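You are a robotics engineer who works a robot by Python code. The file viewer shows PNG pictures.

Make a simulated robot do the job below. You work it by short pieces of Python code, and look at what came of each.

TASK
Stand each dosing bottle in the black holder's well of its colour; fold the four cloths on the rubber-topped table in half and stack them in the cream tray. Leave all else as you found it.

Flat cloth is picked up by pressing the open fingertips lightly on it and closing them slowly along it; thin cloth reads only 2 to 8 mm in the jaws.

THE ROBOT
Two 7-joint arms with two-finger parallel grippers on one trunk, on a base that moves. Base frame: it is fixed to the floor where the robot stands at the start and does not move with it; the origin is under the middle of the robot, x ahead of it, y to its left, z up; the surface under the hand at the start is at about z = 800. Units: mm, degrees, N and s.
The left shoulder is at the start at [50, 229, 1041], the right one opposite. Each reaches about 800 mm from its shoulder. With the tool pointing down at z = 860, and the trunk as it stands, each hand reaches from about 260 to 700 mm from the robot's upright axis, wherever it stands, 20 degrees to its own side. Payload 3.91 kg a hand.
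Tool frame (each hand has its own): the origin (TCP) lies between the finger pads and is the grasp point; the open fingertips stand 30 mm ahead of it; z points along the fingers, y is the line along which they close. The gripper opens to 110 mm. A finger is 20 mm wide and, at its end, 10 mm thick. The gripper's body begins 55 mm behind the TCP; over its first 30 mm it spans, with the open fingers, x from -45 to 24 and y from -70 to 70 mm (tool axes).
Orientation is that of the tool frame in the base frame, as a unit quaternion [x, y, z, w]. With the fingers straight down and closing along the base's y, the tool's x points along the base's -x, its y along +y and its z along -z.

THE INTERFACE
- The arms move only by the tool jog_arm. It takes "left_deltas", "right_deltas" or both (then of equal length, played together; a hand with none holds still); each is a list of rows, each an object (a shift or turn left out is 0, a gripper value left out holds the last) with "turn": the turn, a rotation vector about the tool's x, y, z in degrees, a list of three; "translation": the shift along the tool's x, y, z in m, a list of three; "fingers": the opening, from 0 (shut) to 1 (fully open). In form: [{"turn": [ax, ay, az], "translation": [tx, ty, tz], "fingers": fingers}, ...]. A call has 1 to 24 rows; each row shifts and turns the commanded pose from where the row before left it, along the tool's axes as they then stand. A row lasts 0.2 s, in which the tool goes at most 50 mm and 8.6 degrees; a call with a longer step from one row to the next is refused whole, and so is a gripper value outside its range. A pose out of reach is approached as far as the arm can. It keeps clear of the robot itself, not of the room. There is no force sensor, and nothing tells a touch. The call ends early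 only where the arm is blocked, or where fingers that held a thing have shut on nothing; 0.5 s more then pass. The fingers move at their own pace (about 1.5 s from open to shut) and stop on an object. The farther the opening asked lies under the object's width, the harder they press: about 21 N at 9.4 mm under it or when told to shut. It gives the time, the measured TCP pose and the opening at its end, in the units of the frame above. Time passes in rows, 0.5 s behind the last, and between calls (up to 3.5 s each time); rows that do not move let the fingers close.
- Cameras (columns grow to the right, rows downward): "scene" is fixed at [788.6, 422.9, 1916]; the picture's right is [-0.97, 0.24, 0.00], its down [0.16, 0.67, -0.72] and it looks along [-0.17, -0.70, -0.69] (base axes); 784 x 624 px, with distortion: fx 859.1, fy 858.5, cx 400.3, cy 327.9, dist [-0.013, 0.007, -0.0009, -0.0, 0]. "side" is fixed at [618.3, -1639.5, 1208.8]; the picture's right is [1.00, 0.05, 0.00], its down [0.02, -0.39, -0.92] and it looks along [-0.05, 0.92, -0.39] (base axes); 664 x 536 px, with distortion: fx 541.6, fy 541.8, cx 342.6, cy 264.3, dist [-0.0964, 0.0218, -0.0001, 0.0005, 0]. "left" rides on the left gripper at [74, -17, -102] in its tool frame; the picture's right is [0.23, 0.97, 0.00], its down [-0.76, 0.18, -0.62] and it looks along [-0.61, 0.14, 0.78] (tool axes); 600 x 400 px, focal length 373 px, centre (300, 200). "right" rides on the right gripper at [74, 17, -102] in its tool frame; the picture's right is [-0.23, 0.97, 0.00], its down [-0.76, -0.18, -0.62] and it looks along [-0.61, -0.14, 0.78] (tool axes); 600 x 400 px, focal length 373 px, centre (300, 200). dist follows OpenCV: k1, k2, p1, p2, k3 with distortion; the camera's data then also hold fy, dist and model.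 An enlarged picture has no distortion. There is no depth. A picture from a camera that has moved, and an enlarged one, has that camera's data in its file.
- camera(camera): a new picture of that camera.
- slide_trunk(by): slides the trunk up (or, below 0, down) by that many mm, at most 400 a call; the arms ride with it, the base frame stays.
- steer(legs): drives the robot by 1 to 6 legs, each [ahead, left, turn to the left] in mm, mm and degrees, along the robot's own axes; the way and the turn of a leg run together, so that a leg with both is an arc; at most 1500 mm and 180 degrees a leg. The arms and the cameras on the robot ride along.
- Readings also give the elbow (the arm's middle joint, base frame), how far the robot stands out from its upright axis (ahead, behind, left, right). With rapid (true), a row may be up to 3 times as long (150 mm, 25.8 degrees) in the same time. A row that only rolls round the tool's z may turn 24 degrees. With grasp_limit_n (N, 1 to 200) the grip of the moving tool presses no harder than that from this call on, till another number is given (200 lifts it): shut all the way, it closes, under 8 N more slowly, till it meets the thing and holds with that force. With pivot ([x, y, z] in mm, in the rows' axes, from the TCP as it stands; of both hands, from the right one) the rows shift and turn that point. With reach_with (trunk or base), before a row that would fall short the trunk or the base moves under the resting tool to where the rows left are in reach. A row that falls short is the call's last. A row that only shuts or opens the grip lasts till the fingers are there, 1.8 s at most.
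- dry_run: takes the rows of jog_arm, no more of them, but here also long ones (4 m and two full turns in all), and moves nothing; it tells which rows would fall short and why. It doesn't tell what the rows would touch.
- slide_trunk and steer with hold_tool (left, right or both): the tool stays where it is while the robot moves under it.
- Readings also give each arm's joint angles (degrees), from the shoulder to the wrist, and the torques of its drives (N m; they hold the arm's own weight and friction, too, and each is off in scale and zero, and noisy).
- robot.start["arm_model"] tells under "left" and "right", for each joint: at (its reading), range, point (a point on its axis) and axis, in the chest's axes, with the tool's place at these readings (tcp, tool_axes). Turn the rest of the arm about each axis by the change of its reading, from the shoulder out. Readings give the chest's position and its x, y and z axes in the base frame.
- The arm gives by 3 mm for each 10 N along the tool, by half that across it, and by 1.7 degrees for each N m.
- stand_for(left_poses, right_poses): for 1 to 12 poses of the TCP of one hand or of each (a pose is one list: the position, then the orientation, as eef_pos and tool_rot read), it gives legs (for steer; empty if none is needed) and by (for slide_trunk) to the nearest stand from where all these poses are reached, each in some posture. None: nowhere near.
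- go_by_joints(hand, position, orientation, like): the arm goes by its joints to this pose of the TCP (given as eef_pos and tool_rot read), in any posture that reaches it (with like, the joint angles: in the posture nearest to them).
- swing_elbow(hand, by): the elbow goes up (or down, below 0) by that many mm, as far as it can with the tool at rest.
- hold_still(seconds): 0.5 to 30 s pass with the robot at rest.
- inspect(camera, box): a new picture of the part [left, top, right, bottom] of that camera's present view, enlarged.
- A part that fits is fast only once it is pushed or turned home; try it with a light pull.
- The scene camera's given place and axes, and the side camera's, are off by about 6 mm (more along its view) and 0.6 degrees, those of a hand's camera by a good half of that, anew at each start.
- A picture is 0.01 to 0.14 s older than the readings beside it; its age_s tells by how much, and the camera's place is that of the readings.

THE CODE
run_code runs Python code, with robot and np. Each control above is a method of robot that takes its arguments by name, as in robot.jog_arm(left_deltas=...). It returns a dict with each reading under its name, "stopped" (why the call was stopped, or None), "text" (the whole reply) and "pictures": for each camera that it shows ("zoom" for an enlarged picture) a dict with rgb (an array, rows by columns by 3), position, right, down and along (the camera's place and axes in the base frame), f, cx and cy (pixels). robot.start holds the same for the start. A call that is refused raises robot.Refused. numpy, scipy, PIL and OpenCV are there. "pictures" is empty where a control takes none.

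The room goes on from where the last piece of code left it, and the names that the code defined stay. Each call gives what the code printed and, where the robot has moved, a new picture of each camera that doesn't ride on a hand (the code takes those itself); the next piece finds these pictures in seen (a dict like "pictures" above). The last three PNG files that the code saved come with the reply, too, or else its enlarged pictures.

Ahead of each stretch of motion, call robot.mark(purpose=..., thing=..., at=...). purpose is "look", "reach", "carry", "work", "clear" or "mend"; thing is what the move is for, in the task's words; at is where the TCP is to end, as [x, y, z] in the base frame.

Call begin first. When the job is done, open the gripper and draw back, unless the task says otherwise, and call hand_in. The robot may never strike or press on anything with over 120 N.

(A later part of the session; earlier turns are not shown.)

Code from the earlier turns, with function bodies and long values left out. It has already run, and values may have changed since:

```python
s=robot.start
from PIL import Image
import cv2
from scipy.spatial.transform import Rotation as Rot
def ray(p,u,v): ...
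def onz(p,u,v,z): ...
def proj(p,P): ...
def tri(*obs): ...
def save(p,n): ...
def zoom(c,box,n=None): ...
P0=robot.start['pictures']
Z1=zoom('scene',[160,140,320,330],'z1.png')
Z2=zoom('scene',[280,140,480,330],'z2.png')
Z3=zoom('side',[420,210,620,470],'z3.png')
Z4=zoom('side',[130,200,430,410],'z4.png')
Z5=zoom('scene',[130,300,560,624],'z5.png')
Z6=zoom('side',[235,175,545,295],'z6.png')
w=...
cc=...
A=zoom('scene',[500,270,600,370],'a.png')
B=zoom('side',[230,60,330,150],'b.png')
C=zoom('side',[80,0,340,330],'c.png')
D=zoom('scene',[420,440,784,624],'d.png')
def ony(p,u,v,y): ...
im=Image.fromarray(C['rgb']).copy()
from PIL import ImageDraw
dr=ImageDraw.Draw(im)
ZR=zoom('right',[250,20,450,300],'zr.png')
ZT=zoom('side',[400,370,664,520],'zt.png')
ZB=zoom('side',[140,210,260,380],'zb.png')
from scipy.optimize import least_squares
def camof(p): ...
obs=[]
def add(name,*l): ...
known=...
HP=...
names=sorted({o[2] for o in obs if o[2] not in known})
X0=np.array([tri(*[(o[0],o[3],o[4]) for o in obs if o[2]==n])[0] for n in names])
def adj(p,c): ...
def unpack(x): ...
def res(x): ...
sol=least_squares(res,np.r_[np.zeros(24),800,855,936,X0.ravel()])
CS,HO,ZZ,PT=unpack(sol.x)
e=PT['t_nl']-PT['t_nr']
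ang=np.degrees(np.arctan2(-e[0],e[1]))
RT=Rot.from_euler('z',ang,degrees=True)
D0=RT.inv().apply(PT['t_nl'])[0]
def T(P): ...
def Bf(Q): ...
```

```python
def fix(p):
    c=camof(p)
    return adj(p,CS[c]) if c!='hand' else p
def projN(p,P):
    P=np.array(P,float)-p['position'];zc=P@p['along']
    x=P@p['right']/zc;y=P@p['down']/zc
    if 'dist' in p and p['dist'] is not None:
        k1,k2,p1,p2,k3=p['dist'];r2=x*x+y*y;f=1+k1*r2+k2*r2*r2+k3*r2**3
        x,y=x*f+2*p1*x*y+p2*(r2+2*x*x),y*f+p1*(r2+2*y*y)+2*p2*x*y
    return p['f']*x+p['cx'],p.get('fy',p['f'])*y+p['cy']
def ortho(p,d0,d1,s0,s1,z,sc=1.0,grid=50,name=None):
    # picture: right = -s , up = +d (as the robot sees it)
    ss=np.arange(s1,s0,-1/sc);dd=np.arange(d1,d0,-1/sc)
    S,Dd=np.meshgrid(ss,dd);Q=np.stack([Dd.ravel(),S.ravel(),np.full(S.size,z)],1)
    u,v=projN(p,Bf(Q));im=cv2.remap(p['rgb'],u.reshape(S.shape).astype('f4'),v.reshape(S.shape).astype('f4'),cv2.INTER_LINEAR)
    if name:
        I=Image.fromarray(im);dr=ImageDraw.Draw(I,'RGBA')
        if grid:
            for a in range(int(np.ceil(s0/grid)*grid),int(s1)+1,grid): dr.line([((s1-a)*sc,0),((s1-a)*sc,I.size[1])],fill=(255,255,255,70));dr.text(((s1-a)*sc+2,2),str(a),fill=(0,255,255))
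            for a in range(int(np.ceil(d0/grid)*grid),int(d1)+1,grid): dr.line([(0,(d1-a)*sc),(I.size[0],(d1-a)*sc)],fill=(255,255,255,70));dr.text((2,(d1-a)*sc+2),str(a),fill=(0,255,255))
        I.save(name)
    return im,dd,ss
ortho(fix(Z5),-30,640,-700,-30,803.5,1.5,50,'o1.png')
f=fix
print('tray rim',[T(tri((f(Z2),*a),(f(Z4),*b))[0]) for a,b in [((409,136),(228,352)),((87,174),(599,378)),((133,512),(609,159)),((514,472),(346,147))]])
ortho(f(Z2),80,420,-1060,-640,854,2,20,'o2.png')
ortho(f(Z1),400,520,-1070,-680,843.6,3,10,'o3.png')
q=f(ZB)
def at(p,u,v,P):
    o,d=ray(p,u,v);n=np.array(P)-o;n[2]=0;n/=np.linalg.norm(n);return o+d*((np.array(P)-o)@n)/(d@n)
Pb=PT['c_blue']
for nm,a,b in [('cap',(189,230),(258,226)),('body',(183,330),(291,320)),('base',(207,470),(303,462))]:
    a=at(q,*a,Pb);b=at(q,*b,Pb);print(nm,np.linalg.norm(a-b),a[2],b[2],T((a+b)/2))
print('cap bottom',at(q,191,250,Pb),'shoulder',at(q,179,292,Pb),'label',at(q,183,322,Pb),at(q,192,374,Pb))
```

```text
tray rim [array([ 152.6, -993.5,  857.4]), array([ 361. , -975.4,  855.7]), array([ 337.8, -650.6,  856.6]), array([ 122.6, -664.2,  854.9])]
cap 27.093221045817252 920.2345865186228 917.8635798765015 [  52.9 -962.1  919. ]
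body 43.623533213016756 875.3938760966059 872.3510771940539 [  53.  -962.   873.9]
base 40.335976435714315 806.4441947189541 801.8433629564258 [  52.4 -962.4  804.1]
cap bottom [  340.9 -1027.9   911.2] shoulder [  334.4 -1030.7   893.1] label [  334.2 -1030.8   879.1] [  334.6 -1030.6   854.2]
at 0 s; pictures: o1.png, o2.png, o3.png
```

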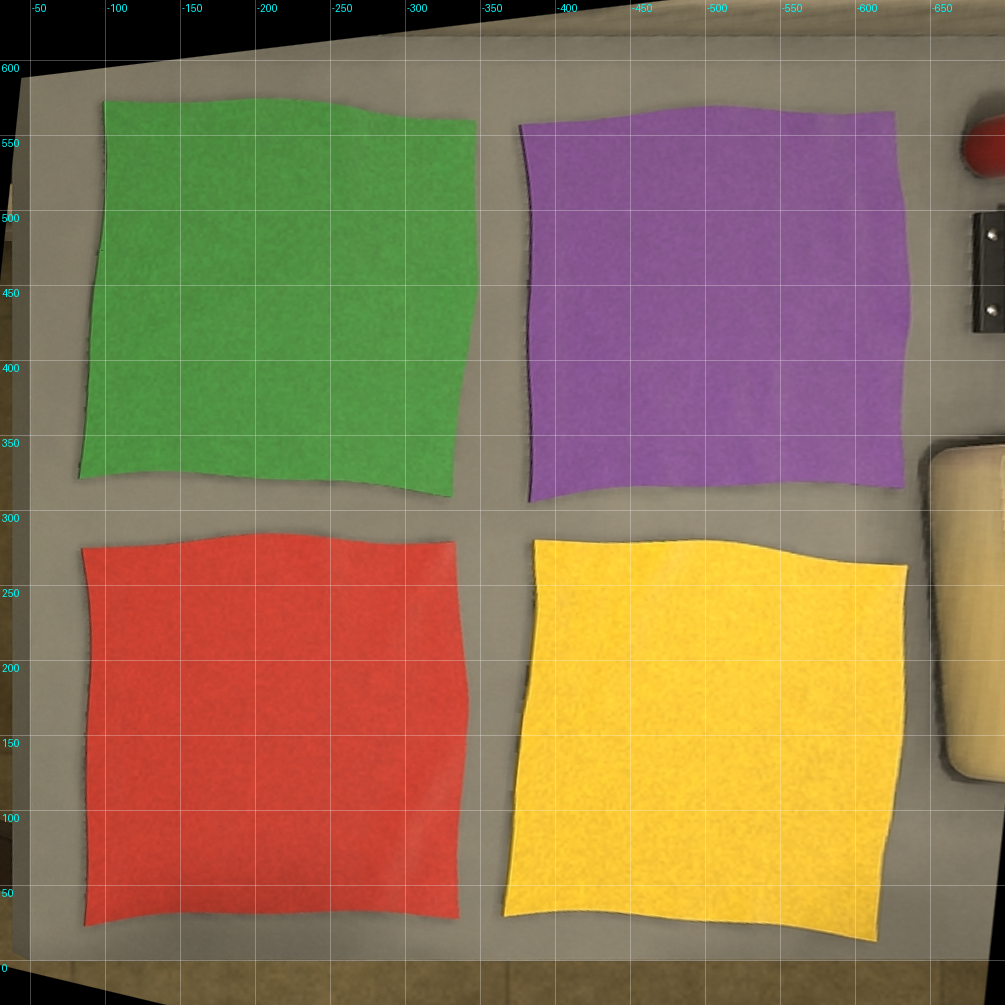

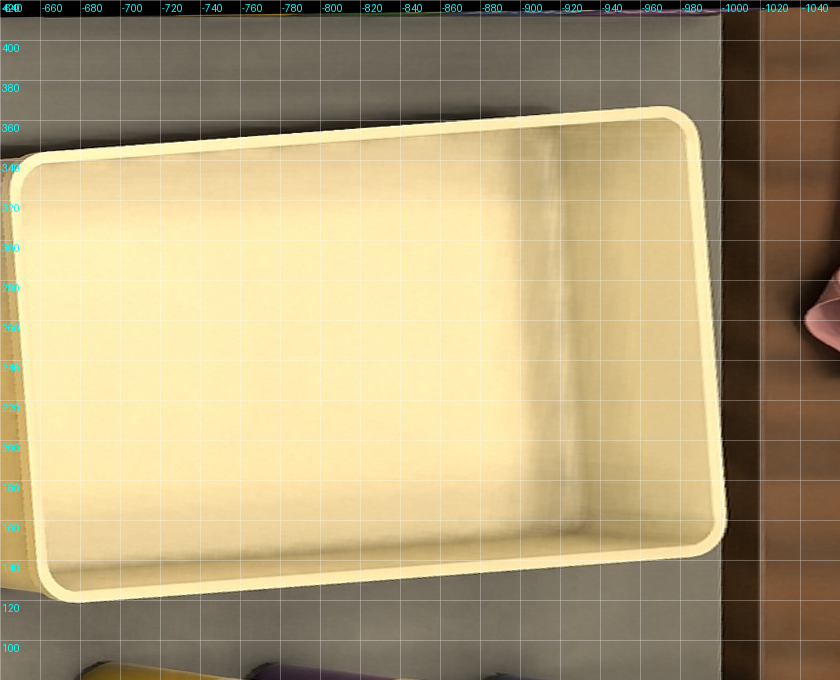

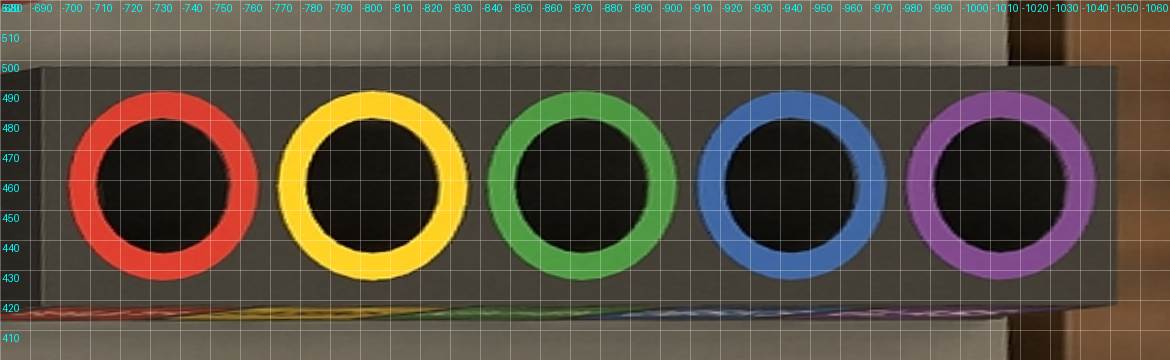

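```python
AM=s['arm_model']
def fk(hand,q):
    m=AM[hand];R=np.eye(3);t=np.zeros(3);pts=[];axs=[]
    for i in range(7):
        p=R@np.array(m['point'][i])+t;a=R@np.array(m['axis'][i]);a/=np.linalg.norm(a);pts.append(p);axs.append(a)
        Ri=Rot.from_rotvec(a*np.radians(q[i]-m['at'][i])).as_matrix()
        R=Ri@R;t=Ri@(t-p)+p
    return R@np.array(m['tcp'])+t,R@np.array(m['tool_axes']).T,np.array(pts),np.array(axs)
def ik(hand,P,R,q0,it=80):
    m=AM[hand];lo,hi=np.array(m['range']).T;q=np.array(q0,float)
    for k in range(it):
        p,Rm,pts,axs=fk(hand,q)
        e=np.r_[P-p,200*Rot.from_matrix(R@Rm.T).as_rotvec()]
        J=np.vstack([np.cross(axs,p-pts).T,200*axs.T])
        Jp=J.T@np.linalg.inv(J@J.T+100*np.eye(6))
        u=(q-(lo+hi)/2)/((hi-lo)/2);g=-u**7*0.3
        dq=Jp@e+((np.eye(7)-np.linalg.pinv(J)@J)@g if k<it-10 else 0)
        n=np.abs(dq).max()
        if n>0.25:dq*=0.25/n
        q=np.clip(q+np.degrees(dq),lo,hi)
    p,Rm,pts,axs=fk(hand,q)
    return q,np.linalg.norm(np.r_[P-p,200*Rot.from_matrix(R@Rm.T).as_rotvec()]),pts
RD=Rot.from_quat([0,1,0,0])
def ori(yaw,tilt=0,roll=0):
    # tool pointing down, leaned so that the fingers point toward heading yaw by tilt; then rolled about its own z
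    return Rot.from_euler('z',yaw,degrees=True)*Rot.from_euler('y',-tilt,degrees=True)*RD*Rot.from_euler('z',roll,degrees=True)
def test(hand,stand,Q,R,q0,zc=1041):
    d,ss,h=stand;Rh=Rot.from_euler('z',h,degrees=True)
    P=Rh.inv().apply(np.array(Q,float)-[d,ss,zc])
    q,e,pts=ik(hand,P,(Rh.inv()*R).as_matrix(),q0)
    lo,hi=np.array(AM[hand]['range']).T
    return q,f'e={e:.1f} margin={np.minimum(q-lo,hi-q).min():.0f} q={np.round(q)} tcp={P.round()} wrist={pts[5].round()} elbow={pts[3].round()}'
BOT={k:T(PT['c_'+k])[:2] for k in w}
WELL={'red':(458.2,-734.0),'yellow':(458.2,-803.9),'green':(458.2,-873.9),'blue':(458.3,-943.6),'purple':(458.4,-1013.4)}
qR=AM['right']['at']
for stand in [(-190,-580,0),(-230,-600,10)]:
    print(stand)
    for k,yaw,tilt,wy in [('red',0,40,0),('green',-8,40,0),('blue',45,30,0),('purple',60,30,0),('yellow',75,30,0)]:
        print(' ',k,test('right',stand,[*BOT[k],888],ori(yaw,tilt),qR)[1])
        print('   well',test('right',stand,[*WELL[k],940],ori(wy,tilt),qR)[1])
```

```text
(-190, -580, 0)
  red e=218.2 margin=0 q=[-66. 147.  57.  65.  81. -45.  61.] tcp=[ 730. -113. -153.] wrist=[ 579. -276.   68.] elbow=[ 300. -384.  100.]
   well e=47.3 margin=0 q=[-66. 147.  63.  83.  76. -54.  63.] tcp=[ 648. -154. -101.] wrist=[ 528. -192.   55.] elbow=[ 300. -383.  101.]
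  green e=111.4 margin=0 q=[-66. 147.  42.  49. 111. -35.  29.] tcp=[ 745. -337. -153.] wrist=[ 598. -385.   54.] elbow=[ 300. -387.   95.]
   well e=0.0 margin=6 q=[-56. 141.  43.  83.  91. -39.  45.] tcp=[ 648. -294. -101.] wrist=[ 526. -294.   45.] elbow=[ 264. -414.  129.]
  blue e=0.0 margin=6 q=[-43.  48.  69. 138.  98. -97. -30.] tcp=[ 243. -382. -153.] wrist=[ 176. -449.   12.] elbow=[ -78. -470. -148.]
   well e=0.0 margin=8 q=[-57. 139.  42.  69. 113. -48.  19.] tcp=[ 648. -364. -101.] wrist=[ 553. -364.   64.] elbow=[ 263. -421.  119.]
  purple e=44.8 margin=0 q=[-33.  60.  49. 144.  97. -88. -17.] tcp=[ 250. -263. -153.] wrist=[ 222. -377.    7.] elbow=[ -16. -506. -125.]
   well e=0.0 margin=8 q=[-58. 136.  40.  61. 121. -49.   4.] tcp=[ 648. -433. -101.] wrist=[ 553. -433.   64.] elbow=[ 256. -435.  108.]
  yellow e=70.8 margin=0 q=[ 24.  82. -19. 144.  96. -69.  -9.] tcp=[ 250. -175. -153.] wrist=[ 266. -298.   11.] elbow=[  87. -535.  -36.]
   well e=14.9 margin=0 q=[-63. 147.  56.  75.  97. -55.  43.] tcp=[ 648. -224. -101.] wrist=[ 553. -237.   63.] elbow=[ 295. -384.  112.]
(-230, -600, 10)
  red e=164.8 margin=0 q=[-66. 147.  51.  58.  88. -43.  56.] tcp=[ 742. -225. -153.] wrist=[ 592. -321.   61.] elbow=[ 300. -385.   98.]
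   well e=0.0 margin=0 q=[-60. 147.  50.  82.  81. -49.  65.] tcp=[ 654. -251. -101.] wrist=[ 534. -230.   45.] elbow=[ 289. -386.  122.]
  green e=61.9 margin=0 q=[-66. 147.  33.  45. 119. -34.  27.] tcp=[ 718. -448. -153.] wrist=[ 594. -420.   40.] elbow=[ 300. -389.   93.]
   well e=0.0 margin=13 q=[-50. 134.  34.  83.  92. -39.  47.] tcp=[ 630. -389. -101.] wrist=[ 510. -368.   45.] elbow=[ 232. -443.  132.]
  blue e=0.0 margin=4 q=[-46.  40.  77. 140.  97. -99. -28.] tcp=[ 216. -406. -153.] wrist=[ 138. -460.   12.] elbow=[-109. -443. -159.]
   well e=0.0 margin=14 q=[-52. 132.  34.  70. 112. -48.  20.] tcp=[ 618. -458. -101.] wrist=[ 525. -441.   64.] elbow=[ 230. -452.  120.]
  purple e=48.6 margin=0 q=[-38.  53.  57. 144.  95. -92. -15.] tcp=[ 243. -290. -153.] wrist=[ 199. -400.    5.] elbow=[ -48. -487. -143.]
   well e=0.0 margin=14 q=[-52. 128.  32.  61. 119. -50.   6.] tcp=[ 606. -527. -101.] wrist=[ 513. -510.   64.] elbow=[ 218. -467.  108.]
  yellow e=69.0 margin=0 q=[-16.  77.  23. 144.  94. -75.  -6.] tcp=[ 258. -203. -153.] wrist=[ 255. -325.    9.] elbow=[  51. -533.  -66.]
   well e=0.0 margin=4 q=[-58. 143.  45.  75. 101. -52.  43.] tcp=[ 642. -320. -101.] wrist=[ 549. -304.   64.] elbow=[ 273. -406.  125.]
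at 0 s; pictures: none, as the robot has not moved
```

```python
qF=[100,30,-60,80,110,-70,50]
for stand in [(-190,-560,0),(-210,-580,10)]:
    print(stand)
    for k,yaw,tilt,wy in [('red',0,40,0),('green',-8,40,0),('blue',45,35,0),('purple',75,35,0),('yellow',100,35,0)]:
        print(' ',k,test('right',stand,[*BOT[k],888],ori(yaw,tilt),qF)[1])
        print('   well',test('right',stand,[*WELL[k],940],ori(wy,tilt),qF)[1])
print(fk('right',[0,0,0,2,0,0,0])[2].round(),fk('right',[0,0,0,144,0,0,0])[2].round())
for j4 in (2,20,40,100,120,130,140,144):
    p=fk('right',[0,0,0,j4,0,0,0])[2];print(j4,np.linalg.norm(p[5]-p[1]))
```

```text
(-190, -560, 0)
  red e=0.0 margin=38 q=[ 85.  15. -80.  52.  56. -62.  42.] tcp=[ 730. -133. -153.] wrist=[ 608. -133.   -7.] elbow=[ 353. -292.  -23.]
   well e=0.0 margin=44 q=[ 91.  34. -84.  84.  59. -71.  53.] tcp=[ 648. -174. -101.] wrist=[ 526. -174.   45.] elbow=[ 317. -387.    8.]
  green e=0.0 margin=40 q=[ 84.  31. -74.  42.  64. -56.  21.] tcp=[ 745. -357. -153.] wrist=[ 624. -340.   -7.] elbow=[ 325. -371.  -25.]
   well e=0.0 margin=49 q=[ 87.  50. -77.  82.  65. -66.  35.] tcp=[ 648. -314. -101.] wrist=[ 526. -314.   45.] elbow=[ 265. -453.   -7.]
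  blue e=0.0 margin=10 q=[ 91. 130. -90. 134. 115. -65. -47.] tcp=[ 243. -402. -153.] wrist=[ 166. -479.    3.] elbow=[-135. -479.   -3.]
   well e=0.0 margin=47 q=[ 88.  52. -76.  72.  73. -68.  20.] tcp=[ 648. -384. -101.] wrist=[ 539. -384.   55.] elbow=[ 255. -462.   -3.]
  purple e=0.0 margin=2 q=[ 76. 112. -78. 142. 120. -61. -53.] tcp=[ 250. -283. -153.] wrist=[ 222. -389.    3.] elbow=[ -46. -523.   29.]
   well e=0.0 margin=48 q=[ 87.  55. -73.  63.  77. -67.   8.] tcp=[ 648. -453. -101.] wrist=[ 539. -453.   55.] elbow=[ 245. -471.   -5.]
  yellow e=0.0 margin=1 q=[ 51.  87. -49. 143. 116. -68. -49.] tcp=[ 250. -195. -153.] wrist=[ 269. -302.    3.] elbow=[  82. -538.  -10.]
   well e=0.0 margin=43 q=[ 92.  41. -82.  80.  67. -72.  41.] tcp=[ 648. -244. -101.] wrist=[ 539. -244.   55.] elbow=[ 297. -417.    9.]
(-210, -580, 10)
  red e=0.0 margin=51 q=[ 84.  28. -80.  60.  54. -64.  47.] tcp=[ 719. -241. -153.] wrist=[ 599. -220.   -7.] elbow=[ 332. -357.  -24.]
   well e=0.0 margin=42 q=[ 91.  46. -84.  89.  58. -73.  56.] tcp=[ 631. -268. -101.] wrist=[ 511. -247.   45.] elbow=[ 281. -437.    8.]
  green e=0.0 margin=51 q=[ 82.  46. -74.  53.  62. -58.  28.] tcp=[ 694. -465. -153.] wrist=[ 578. -427.   -7.] elbow=[ 278. -438.  -27.]
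   well e=0.0 margin=48 q=[ 86.  62. -77.  88.  64. -67.  38.] tcp=[ 607. -405. -101.] wrist=[ 487. -384.   45.] elbow=[ 212. -494.   -6.]
  blue e=0.0 margin=2 q=[ 94. 145. -90. 137. 114. -69. -47.] tcp=[ 193. -422. -153.] wrist=[ 103. -484.    3.] elbow=[-191. -425.  -18.]
   well e=0.0 margin=46 q=[ 87.  65. -75.  79.  72. -69.  24.] tcp=[ 595. -474. -101.] wrist=[ 488. -455.   55.] elbow=[ 197. -503.   -4.]
  purple e=17.8 margin=0 q=[ 86. 126. -87. 144. 118. -64. -51.] tcp=[ 220. -306. -153.] wrist=[ 177. -417.    3.] elbow=[-114. -493.   11.]
   well e=0.0 margin=47 q=[ 85.  68. -72.  71.  77. -68.  12.] tcp=[ 583. -543. -101.] wrist=[ 476. -524.   55.] elbow=[ 181. -510.   -6.]
  yellow e=26.2 margin=0 q=[ 60. 101. -61. 144. 118. -60. -50.] tcp=[ 235. -219. -153.] wrist=[ 247. -341.    3.] elbow=[  20. -537.   29.]
   well e=0.0 margin=42 q=[ 91.  53. -82.  86.  66. -73.  45.] tcp=[ 619. -337. -101.] wrist=[ 512. -318.   55.] elbow=[ 253. -464.    8.]
[[  50. -165.    0.]
 [  50. -229.    0.]
 [  50. -229.  -93.]
 [  70. -229. -310.]
 [  53. -229. -407.]
 [  60. -229. -611.]
 [  62. -229. -666.]] [[  50. -165.    0.]
 [  50. -229.    0.]
 [  50. -229.  -93.]
 [  70. -229. -310.]
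 [ 143. -229. -244.]
 [ 262. -229.  -79.]
 [ 295. -229.  -35.]]
2 610.6548313449051
20 607.720087781394
40 586.9292466844611
100 422.7955446924539
120 339.7216746246604
130 294.1528209704354
140 246.3567025394836
144 226.69720391952094
at 0 s; pictures: none, as the robot has not moved
```

```python
def wd(stand,zc,Q,yaw,tilt):
    d,ss,h=stand;sh=np.r_[np.array([d,ss])+Rot.from_euler('z',h,degrees=True).apply([50,-229,0])[:2],zc]
    return np.linalg.norm(np.array(Q)-ori(yaw,tilt).apply([0,0,190])-sh)
best=[]
for d in range(-280,-149,10):
  for ss in range(-660,-479,20):
    for zc in (1041,1100,1150,1200):
        st=(d,ss,0)
        far=max(wd(st,zc,[*BOT['red'],888],0,42),wd(st,zc,[*BOT['green'],888],-10,42),wd(st,zc,[*WELL['blue'],890],-10,25),wd(st,zc,[*WELL['purple'],890],-10,25),wd(st,zc,[*WELL['yellow'],890],0,25))
        near=min(wd(st,zc,[*BOT['blue'],900],30,25),wd(st,zc,[*BOT['purple'],900],60,25),wd(st,zc,[*BOT['yellow'],900],75,25))
        best.append((min((608-far)*2,near-227),d,ss,zc,round(far),round(near)))
best.sort(reverse=True);print(best[:10])
```

```text
[(np.float64(6.653440751582593), -170, -480, 1200, 605, 238), (np.float64(4.722416660265111), -160, -480, 1200, 596, 232), (np.float64(1.5658983914749172), -170, -500, 1200, 599, 229), (np.float64(0.6682535632851341), -200, -600, 1200, 608, 228), (np.float64(0.6185553521265774), -190, -540, 1200, 608, 229), (np.float64(0.5729804527123008), -180, -520, 1200, 603, 228), (np.float64(-0.024124548539703028), -180, -500, 1200, 608, 236), (np.float64(-1.3099913188798382), -200, -480, 1041, 609, 228), (np.float64(-1.5725589836162612), -150, -480, 1200, 587, 225), (np.float64(-2.9332749788373746), -190, -560, 1200, 604, 224)]
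at 0 s; pictures: none, as the robot has not moved
```

```python
from scipy.interpolate import PchipInterpolator
ST=dict(s)
def upd(r):
    for k,v in r.items():
        if k not in('pictures','text'): ST[k]=v
    return r
def pose(h): return T(np.array(ST[h+'_eef_pos'])),RT.inv()*Rot.from_quat(ST[h+'_tool_rot'])
def base():
    x,y,hd=ST['robot x, y, heading'];return np.r_[T([x,y,0])[:2],hd-ang]
def show(r=None):
    if r is not None and r.get('stopped'): print('STOPPED',r['stopped']);print(r['text'])
    print('t',ST['time_s'],'base',base(),'chest z',ST['chest position'][2])
    for h in('left','right'):
        P,R=pose(h);print(' ',h,P,'z',np.round(R.apply([0,0,1])*100),'y',np.round(R.apply([0,1,0])*100),'w',ST[h+'_width'],'q',np.round(ST[h+'_joint angles']))
def rows_from(P0_,R0_,poses):
    rows=[];P,R=np.array(P0_,float),R0_
    for Pn,Rn,g in poses:
        row={'translation':[float(a) for a in R.inv().apply(np.array(Pn)-P)/1000],'turn':[float(a) for a in np.degrees((R.inv()*Rn).as_rotvec())]}
        if g is not None: row['fingers']=float(np.clip(g/110,0,1))
        rows.append(row);P,R=np.array(Pn,float),Rn
    return rows
def ypr(R):
    # inverse of ori(yaw,tilt) for a leaned or upright tool
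    y=R.apply([0,1,0]);yaw=np.degrees(np.arctan2(-y[0],y[1]))
    z=Rot.from_euler('z',-yaw,degrees=True).apply(R.apply([0,0,1]));return yaw,np.degrees(np.arctan2(z[0],-z[2]))
def path(P,R,keys):
    # keys: (rows to take, position, rotation, opening); smooth curve through them, resting at both ends
    ts=np.r_[0,np.cumsum([k[0] for k in keys])];Ps=np.array([P]+[k[1] for k in keys],float)
    Rs=[R]+[k[2] for k in keys]
    Y=[];
    for Rk in Rs:
        yw,tl=ypr(Rk)
        if Y: yw=Y[-1][0]+(yw-Y[-1][0]+180)%360-180
        Y.append([yw,tl,*np.degrees((ori(yw,tl).inv()*Rk).as_rotvec())])
    V=np.c_[Ps,np.array(Y)]
    f_=PchipInterpolator(np.r_[-1,ts,ts[-1]+1],np.vstack([V[0],V,V[-1]]))
    out=[]
    for i in range(1,int(ts[-1])+1):
        v=f_(i);k=np.searchsorted(ts,i)-1
        out.append((v[:3],ori(v[3],v[4])*Rot.from_rotvec(np.radians(v[5:])),keys[k][3]))
    return out
def chk(rows): return len(rows),round(max(np.linalg.norm(r['translation']) for r in rows)*1000,1),round(max(np.linalg.norm(r['turn']) for r in rows),1)
def leg(a,b):
    dxy=Rot.from_euler('z',-a[2],degrees=True).apply([b[0]-a[0],b[1]-a[1],0])[:2];th=np.radians(b[2]-a[2])
    if abs(th)>1e-4:
        V=np.array([[np.sin(th),-(1-np.cos(th))],[1-np.cos(th),np.sin(th)]])/th;dxy=np.linalg.solve(V,dxy)
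    return [float(dxy[0]),float(dxy[1]),float(np.degrees(th))]
def mark(p,thing,Q): robot.mark(purpose=p,thing=thing,at=[float(a) for a in Bf(Q)])
# dry run in the robot's present frame
P=np.array(s['right_eef_pos']);R=Rot.from_quat(s['right_tool_rot'])
rows=rows_from(P,R,path(P,R,[(12,[660,-103,970],ori(0,40),70),(4,[730,-103,885],ori(0,40),70)]))
print(chk(rows));print(robot.dry_run(right_deltas=rows)['text'])
print(base(),leg(base(),(-340,-570,0)))
```

```text
(16, np.float64(51.5), np.float64(4.9))
right hand would fall short: row 10, 11, 12, 13, 14, 15, 16 (row 10: joint 1, 2 at its end (1 is at the shoulder); short by 27.0 mm and 2.0 degrees; another posture of the arm reaches the last pose; with reach_with the robot looks for a place from which the rows are in reach)
[-442.     0.     8.1] [61.30611134596397, -576.2837786612373, -8.139581576914734]
at 0 s; pictures: scene, side
```

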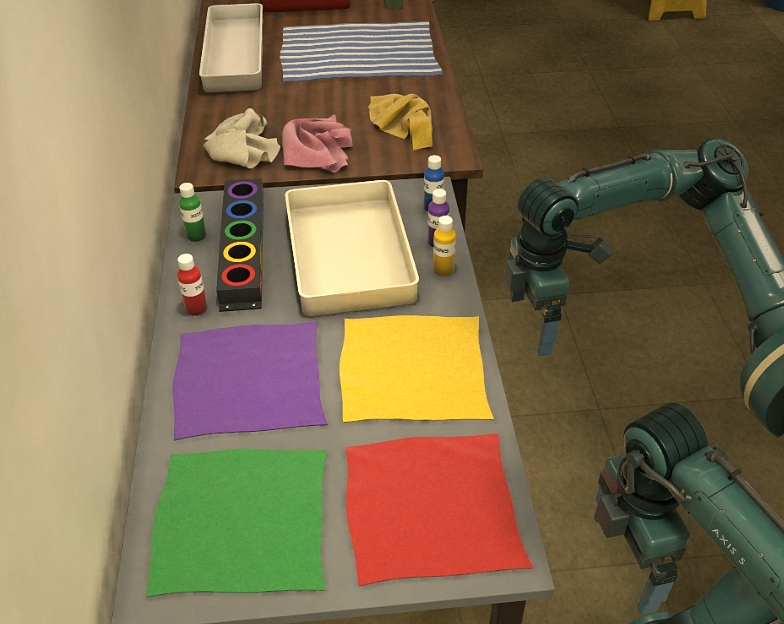

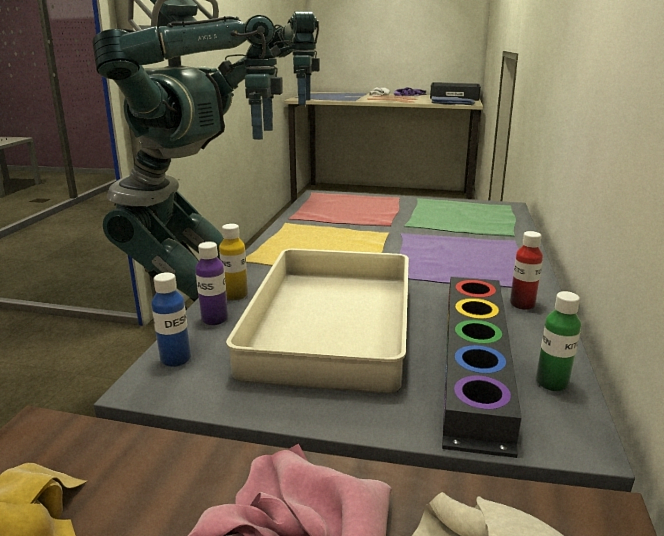

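```python
mark('reach','red dosing bottle',[*BOT['red'],885])
r=upd(robot.steer(legs=[leg(base(),(-340,-570,0))]));show(r);print(r['stands out'])
```

```text
t 5.6 base [-339.6 -576.4   -0.1] chest z 1040.9
  left [  74.2 -587.9 1065.9] z [  -0.    0. -100.] y [  0. 100.   0.] w 110.0 q [123.  10. -93.  82. 122. -98.  72.]
  right [   32.2 -1002.1  1042.4] z [   0.    0. -100.] y [  0. 100.   0.] w 110.0 q [ -6. 118.  19.  99. 120. -96.  17.]
[460.0, 300.0, 320.0, 570.0]
at 6 s; pictures: scene, side
```

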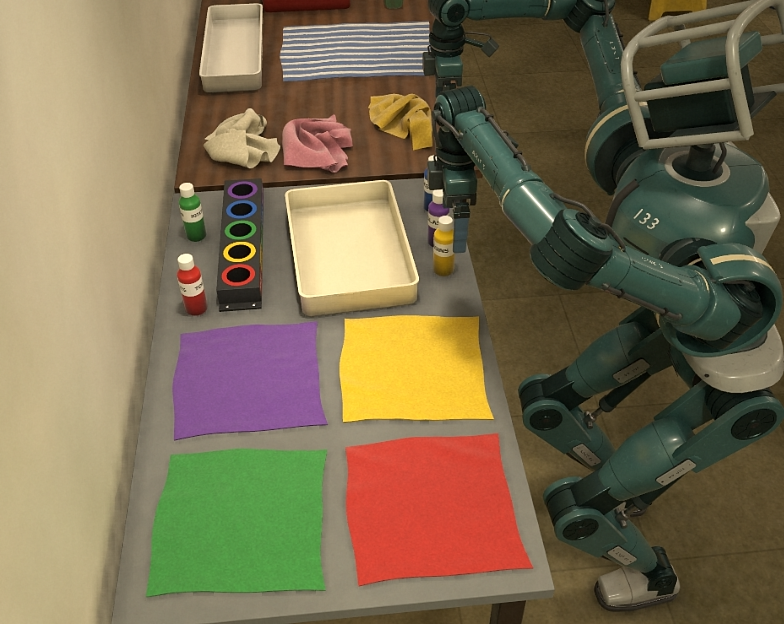

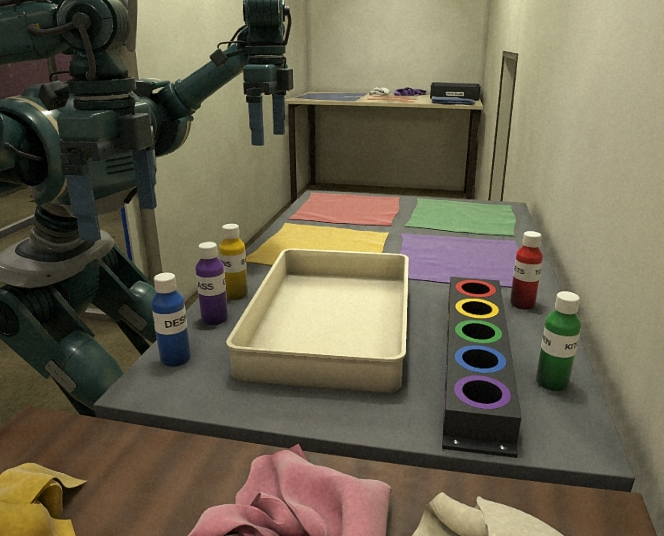

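```python
S=fix(seen['scene']);b=base()
def rel(P): return T(P)-[b[0],b[1],0]
print('toe',rel(onz(S,596,592,20)),'outer',rel(onz(S,640,611,0)),'heel',rel(onz(S,680,590,20)))
for z in (300,350,400,450): print(z,'L knee hub',rel(onz(S,578,527,z)),'front',rel(onz(S,545,510,z)),' R knee hub(inner)',rel(onz(S,545,413,z)))
def ond(p,u,v,d):
    o,dv=ray(p,u,v);o=T(o);dv=RT.inv().apply(dv);return o+dv*(d-o[0])/dv[0]
def ons(p,u,v,sv):
    o,dv=ray(p,u,v);o=T(o);dv=RT.inv().apply(dv);return o+dv*(sv-o[1])/dv[1]
for sv in(-70,-80,-90):print('table leg',ons(fix(D),226,510,sv),ons(fix(D),170,515,sv))
print('top thickness',ons(fix(D),288,498,-50.5))
E=zoom('scene',[480,370,784,624],'e.png')
```

```text
toe [ 47.7 133.2  20. ] outer [-49.7 182.5   0. ] heel [-154.6  149.6   20. ]
300 L knee hub [129.9 122.5 300. ] front [191.5  72.2 300. ]  R knee hub(inner) [ 129.8 -201.6  300. ]
350 L knee hub [144.9 153.1 350. ] front [204.6 104.3 350. ]  R knee hub(inner) [ 144.8 -161.   350. ]
400 L knee hub [159.9 183.6 400. ] front [217.7 136.4 400. ]  R knee hub(inner) [ 159.8 -120.4  400. ]
450 L knee hub [174.9 214.2 450. ] front [230.8 168.5 450. ]  R knee hub(inner) [174.9 -79.8 450. ]
table leg [ 30.5 -70.  733.5] [ 69.7 -70.  734.2]
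table leg [ 26.5 -80.  713.9] [ 66.3 -80.  714.6]
table leg [ 22.4 -90.  694.3] [ 62.9 -90.  695. ]
top thickness [ -2.6 -50.5 779.9]
at 6 s; pictures: e.png
```

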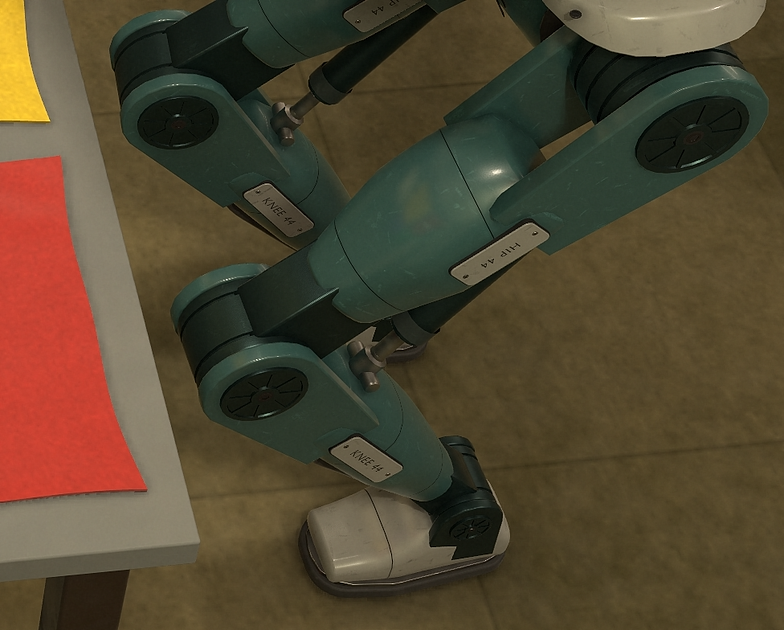

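```python
SB=(-195,-580,0)
pre=np.array([BOT['red'][0]-100,BOT['red'][1],1000])
qpre,t_=test('right',SB,pre,ori(0,40),qF);print(t_)
q0=np.array(ST['right_joint angles'])
for a in np.linspace(0,1,9):
    p,Rm,pts,_=fk('right',q0+(qpre-q0)*a);o=np.array([SB[0],SB[1],1041]);print(round(a,2),p+o,'wrist',pts[5]+o,'elbow',pts[3]+o,np.round(Rm[:,2]*100))
for k,yw in(('red',0),('green',-8)): print(test('right',SB,[*BOT[k],885],ori(yw,40),qF)[1])
```

```text
e=0.0 margin=39 q=[102.  26. -88.  81.  66. -76.  58.] tcp=[ 635. -113.  -41.] wrist=[ 513. -113.  105.] elbow=[ 331. -348.   58.]
0.0 [  179.  -1007.7  1043. ] wrist [  178.  -1008.7  1233. ] elbow [ -110.6 -1080.4  1188.2] [   1.    1. -100.]
0.12 [  177.3 -1061.4  1007.4] wrist [  156.  -1081.   1195.2] elbow [ -136.8 -1106.1  1131.5] [ 11.  10. -99.]
0.25 [  193.1 -1078.9   956.3] wrist [  157.7 -1116.2  1139.2] elbow [ -134.9 -1118.2  1069.9] [ 19.  20. -96.]
0.38 [  230.8 -1058.4   908. ] wrist [  187.1 -1110.1  1085.6] elbow [ -105.4 -1116.1  1016. ] [ 23.  27. -93.]
0.5 [  283.5 -1005.1   878.7] wrist [  235.3 -1064.8  1052.5] elbow [  -54.7 -1100.2   981.3] [ 25.  31. -91.]
0.62 [ 339.1 -929.8  876.2] wrist [ 285.4 -988.  1048.9] elbow [    6.7 -1071.4   973. ] [ 28.  31. -91.]
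0.75 [ 386.4 -845.4  899.3] wrist [ 320.6 -891.5 1071.5] elbow [   66.4 -1031.6   993.1] [ 35.  24. -91.]
0.88 [ 419.9 -763.7  942.3] wrist [ 331.1 -788.8 1108.4] elbow [ 112.5 -982.8 1037.9] [ 47.  13. -87.]
1.0 [ 439.9 -692.6 1000. ] wrist [ 317.8 -692.6 1145.6] elbow [ 136.1 -927.7 1099.4] [ 64.   0. -77.]
e=0.0 margin=34 q=[ 85.  11. -81.  47.  56. -61.  41.] tcp=[ 735. -113. -156.] wrist=[ 613. -113.  -10.] elbow=[ 357. -270.  -23.]
e=0.0 margin=39 q=[ 84.  28. -75.  41.  63. -56.  23.] tcp=[ 750. -337. -156.] wrist=[ 629. -320.  -10.] elbow=[ 331. -359.  -25.]
at 6 s; pictures: none, as the robot has not moved
```

```python
b=base()
Q=np.array([b[0]+590,b[1]-113,1050.]);Rq=ori(0,40)
qpre,t_=test('right',b,Q,Rq,[110,30,-88,90,66,-76,58]);print(t_)
mark('reach','red dosing bottle',[*BOT['red'],885])
try:
    r=upd(robot.go_by_joints(hand='right',position=[float(a) for a in Bf(Q)],orientation=[float(a) for a in (RT*Rq).as_quat()],like=[float(a) for a in qpre]));show(r)
except robot.Refused as e: print('refused',e)
```

```text
e=0.0 margin=36 q=[112.  29. -92.  90.  74. -79.  62.] tcp=[ 590. -112.    9.] wrist=[ 468. -113.  155.] elbow=[ 311. -363.  102.]
t 10.2 base [-339.6 -576.5   -0.1] chest z 1041.2
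  left [  74.1 -588.4 1065.9] z [   0.    0. -100.] y [  0. 100.   0.] w 110.0 q [123.  10. -93.  82. 122. -97.  72.]
  right [ 250.3 -689.5 1049.6] z [ 64.   0. -77.] y [  0. 100.   1.] w 110.0 q [109.  30. -88.  90.  72. -81.  61.]
at 10 s; pictures: scene, side
```

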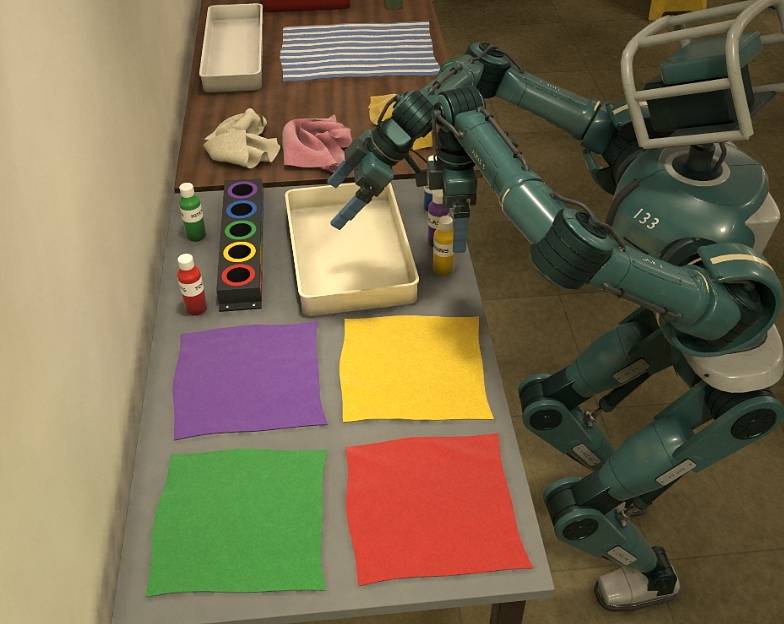

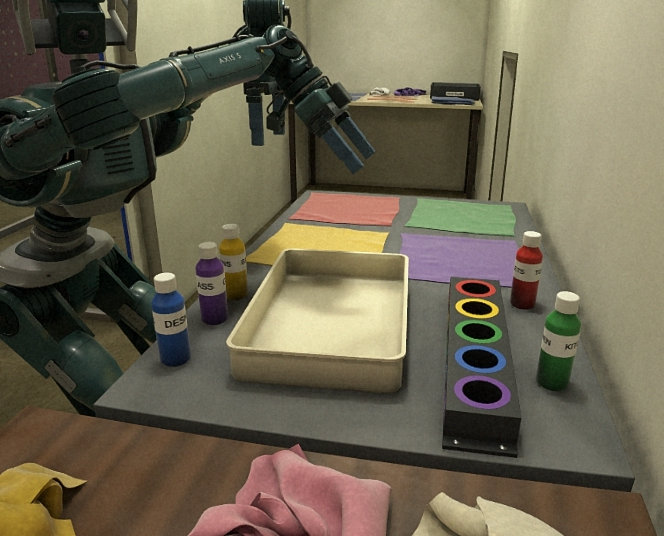

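```python
r=upd(robot.steer(legs=[leg(base(),SB)]));show(r)
def jog(h,keys,dry=False,start=None,**kw):
    P,R=start or pose(h)
    ps=path(P,R,keys);rows=rows_from(P,R,ps)
    if dry:
        print(chk(rows),robot.dry_run(**{h+'_deltas':rows})['text']);return
    r=upd(robot.jog_arm(**{h+'_deltas':rows},**kw));show(r);print('  aim',ps[-1][0],'elbow',T(ST[h+'_elbow']));return r
Rg=ori(0,40);G=np.array([*BOT['red'],885])
keys=[(6,G-Rg.apply([0,0,70]),Rg,72)]
jog('right',keys+[(3,G,Rg,72)],dry=True)
```

```text
t 11.8 base [-193.6 -579.7    0. ] chest z 1041.2
  left [ 219.1 -591.2 1065.8] z [  -0.    0. -100.] y [  0. 100.   0.] w 110.0 q [123.  10. -93.  82. 122. -97.  72.]
  right [ 395.1 -692.9 1049.4] z [ 64.   0. -77.] y [  0. 100.   1.] w 110.0 q [109.  30. -88.  90.  72. -81.  61.]
(9, np.float64(32.6), np.float64(0.1)) every row is in reach
at 12 s; pictures: scene, side
```

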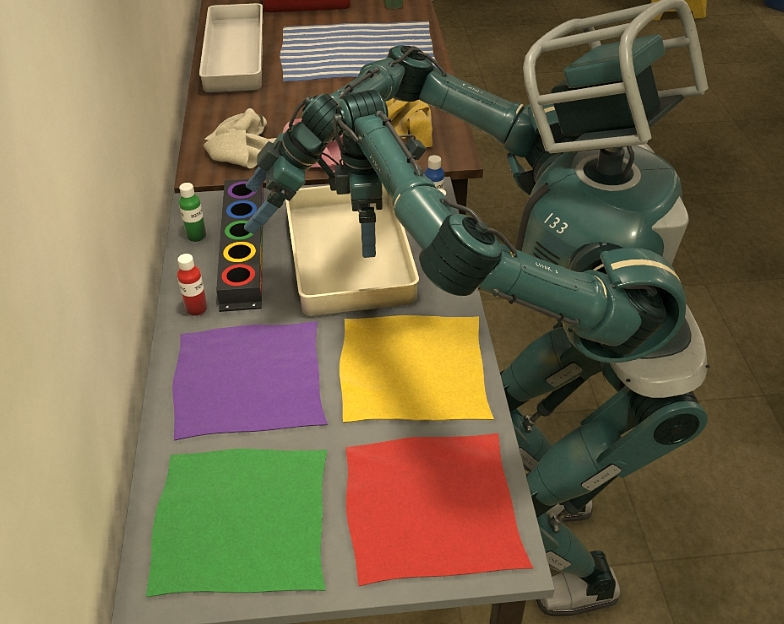

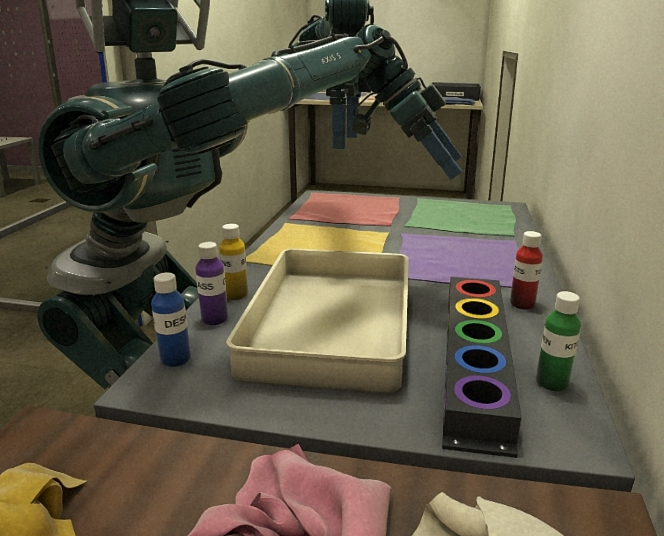

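```python
jog('right',keys)
def around(c,Q,half):
    p=fix(P0[c]);u,v=proj(p,Bf(Q));dist=np.linalg.norm(Bf(Q)-p['position']);hp=half*p['f']/dist
    H,Wd=P0[c]['rgb'].shape[:2]
    return fix(zoom(c,[int(max(0,u-hp)),int(max(0,v-hp*.8)),int(min(Wd,u+hp)),int(min(H,v+hp*.8))]))
def fingers(h,off=(0,0,0)):
    P,R=pose(h);wd_=ST[h+'_width']/2;L=[]
    for sg in(1,-1):
        c=[P+np.array(off)+R.apply([x,sg*y,30]) for x,y in((10,wd_),(10,wd_+10),(-10,wd_+10),(-10,wd_),(10,wd_))];L.append(c)
        for x in(10,-10): L.append([P+np.array(off)+R.apply([x,sg*wd_,z]) for z in(30,-20)])
    return L
def circ(c,r,z): return [[c[0]+r*np.cos(a),c[1]+r*np.sin(a),z] for a in np.linspace(0,2*np.pi,37)]
def over(p,lines,name,col=(0,255,255),up=1):
    I=Image.fromarray(p['rgb']);I=I.resize((I.size[0]*up,I.size[1]*up),Image.BICUBIC);dr=ImageDraw.Draw(I)
    for l in lines:
        u,v=projN(p,Bf(np.array(l,float)));dr.line([((a+.5)*up-.5,(b_+.5)*up-.5) for a,b_ in zip(u,v)],fill=col)
    I.save(name)
def hand(h): return robot.camera(camera=h)['pictures'][h]
P,R=pose('right')
L=fingers('right')+[circ(BOT['red'],13,927.3),circ(BOT['red'],20.5,802)]
Sa=around('scene',P+[20,0,-30],110);Sb=around('side',P+[20,0,-30],110);H1=hand('right')
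over(Sa,L,'a.png');over(Sb,L,'b.png');over(H1,L+[circ(WELL['red'],22.5,843.6)],'c.png',up=2)
```

```text
t 13.5 base [-200.1 -571.1   -0.4] chest z 1041.3
  left [ 219.6 -591.1 1066.2] z [   0.    0. -100.] y [  0. 100.   0.] w 110.0 q [123.  10. -93.  82. 122. -97.  72.]
  right [ 495.1 -692.4  938.6] z [ 64.   0. -77.] y [ -0. 100.  -0.] w 72.0 q [ 96.  20. -93.  66.  66. -65.  52.]
  aim [ 495.  -692.6  938.6] elbow [ 150.7 -894.2 1074. ]
at 13 s; pictures: scene, side, a.png, b.png, c.png
```

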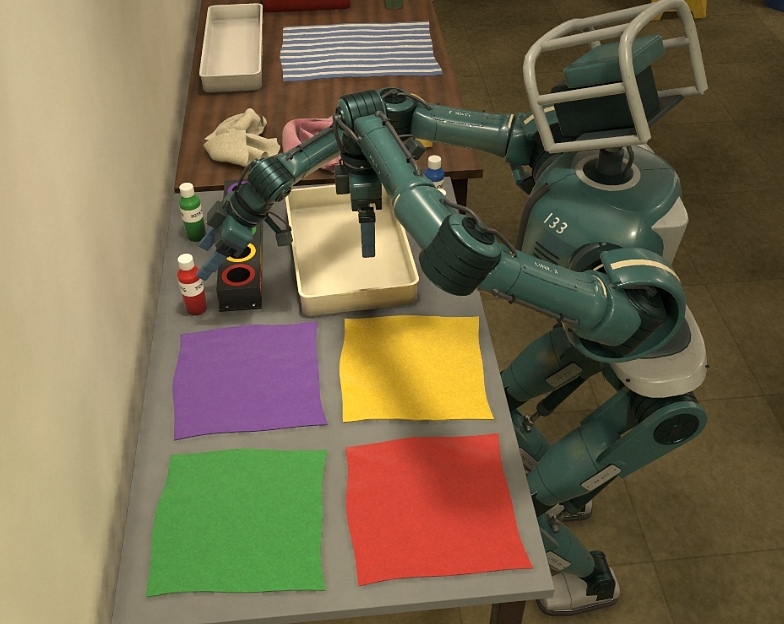

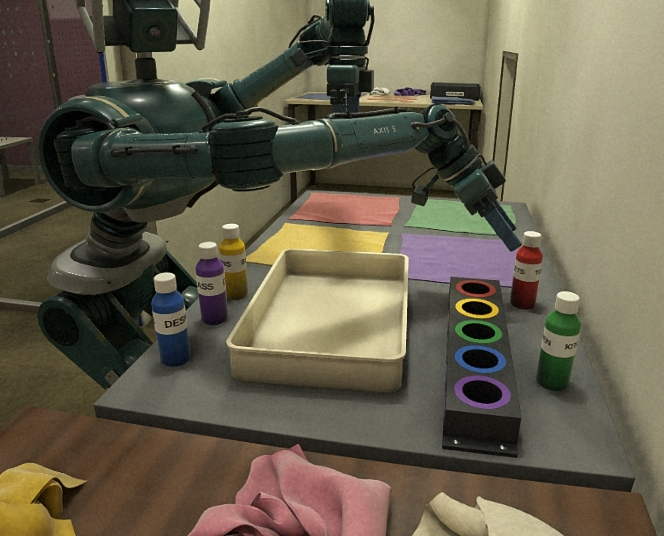

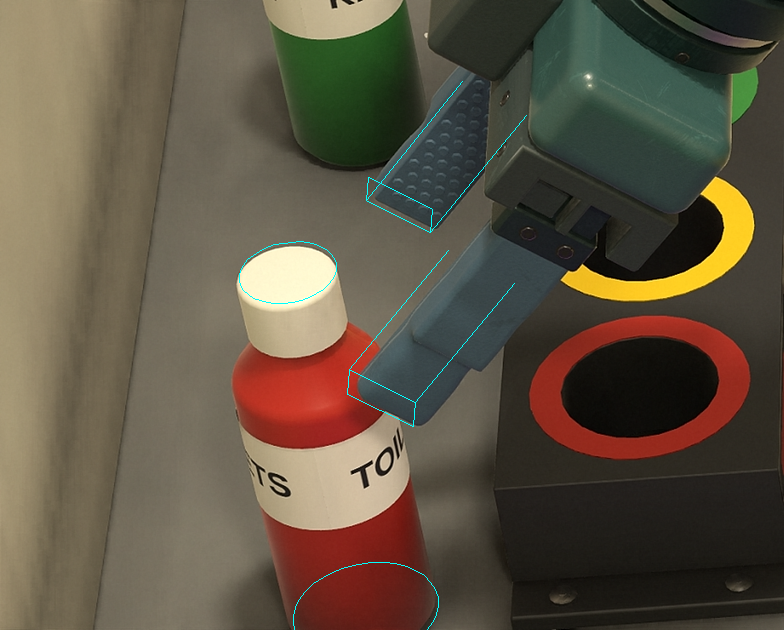

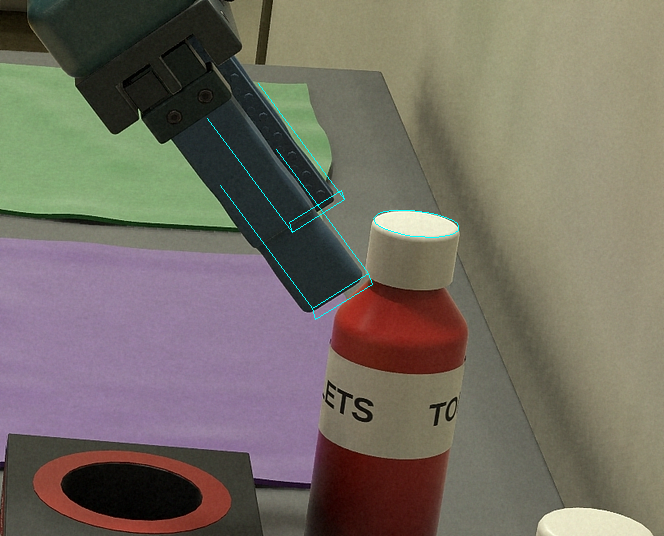

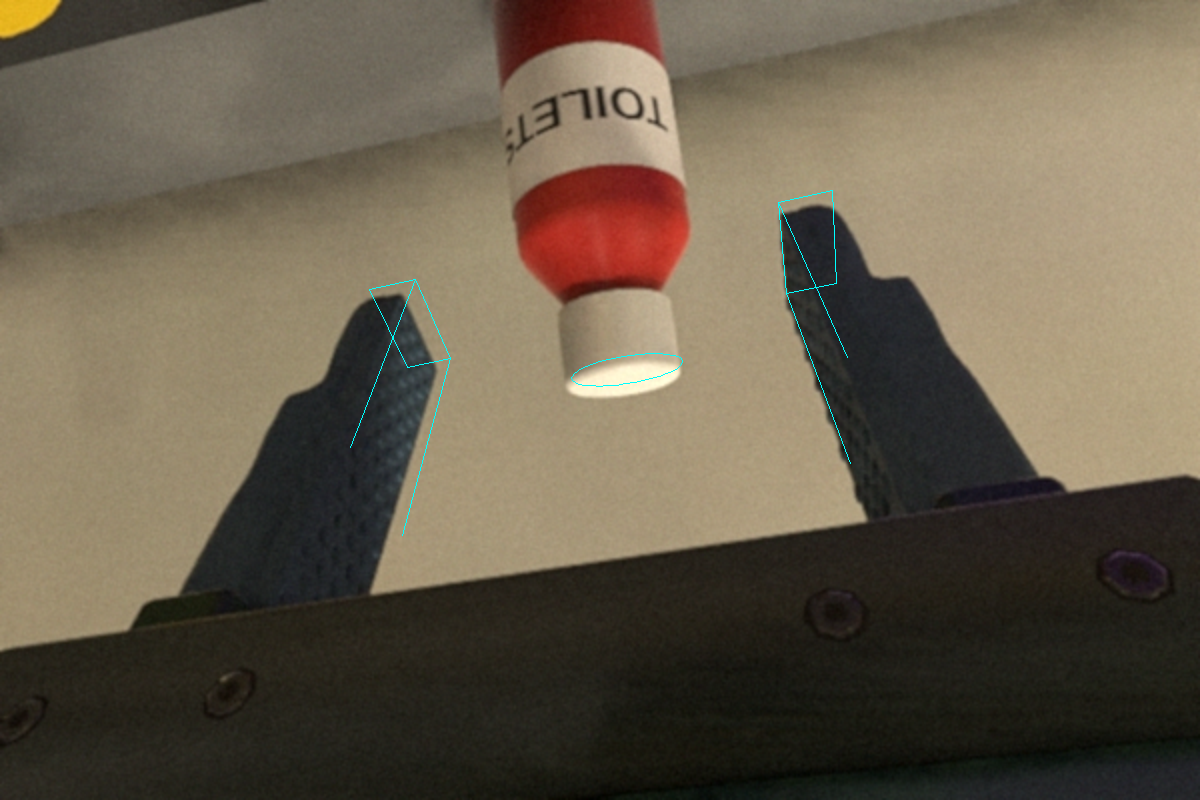

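```python
def base():
    c=T(ST['chest position']);ax=RT.inv().apply(ST['chest axes'][0]);return np.array([c[0],c[1],np.degrees(np.arctan2(ax[1],ax[0]))])
def grip(h,mm,**kw):
    r=upd(robot.jog_arm(**{h+'_deltas':[{'fingers':mm/110}]},**kw));print('grip',ST[h+'_width'],r['stopped']);return r
G=np.array([BOT['red'][0]+1,BOT['red'][1],885])
jog('right',[(4,G,Rg,72)])
grip('right',0,grasp_limit_n=15)
assert 35<ST['right_width']<46
Hv=np.array([WELL['red'][0]+1,WELL['red'][1],937])
mark('carry','red dosing bottle',[*WELL['red'],888])
jog('right',[(3,G+[-3,-1,48],Rg,None),(2,(G+Hv)/2+[0,0,34],Rg,None),(3,Hv,Rg,None)])
def look_well(k,zb=853,off=(0,0)):
    c=np.array(WELL[k])+off
    L=[circ(c,20.5,zb),circ(c,13,zb+126.3)]
    global Sa,Sb
    Sa=around('scene',[*c,900],115);Sb=around('side',[*c,905],115)
    over(Sa,L,'a.png');over(Sb,L,'b.png')
look_well('red')
```

```text
t 14.7 base [-195.7 -577.    -0.1] chest z 1041.3
  left [ 219.6 -591.  1066.2] z [   0.    0. -100.] y [  0. 100.   0.] w 110.0 q [123.  10. -93.  82. 122. -97.  72.]
  right [ 541.7 -693.2  884.9] z [ 64.   0. -77.] y [ -0. 100.  -0.] w 72.0 q [ 90.  11. -92.  46.  66. -56.  43.]
  aim [ 540.9 -692.6  885. ] elbow [ 162.2 -848.  1040.1]
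grip 40.6 None
t 18.5 base [-195.7 -577.1   -0.1] chest z 1039.7
  left [ 219.8 -591.1 1066.1] z [  -0.    0. -100.] y [  0. 100.   0.] w 110.0 q [123.  10. -93.  81. 122. -98.  72.]
  right [ 459.4 -734.9  936.4] z [ 64.  -0. -77.] y [ -0. 100.  -0.] w 40.6 q [ 97.  31. -92.  81.  63. -67.  56.]
  aim [ 459.2 -734.   937. ] elbow [ 127.2 -950.  1070.9]
at 18 s; pictures: scene, side, a.png, b.png
```

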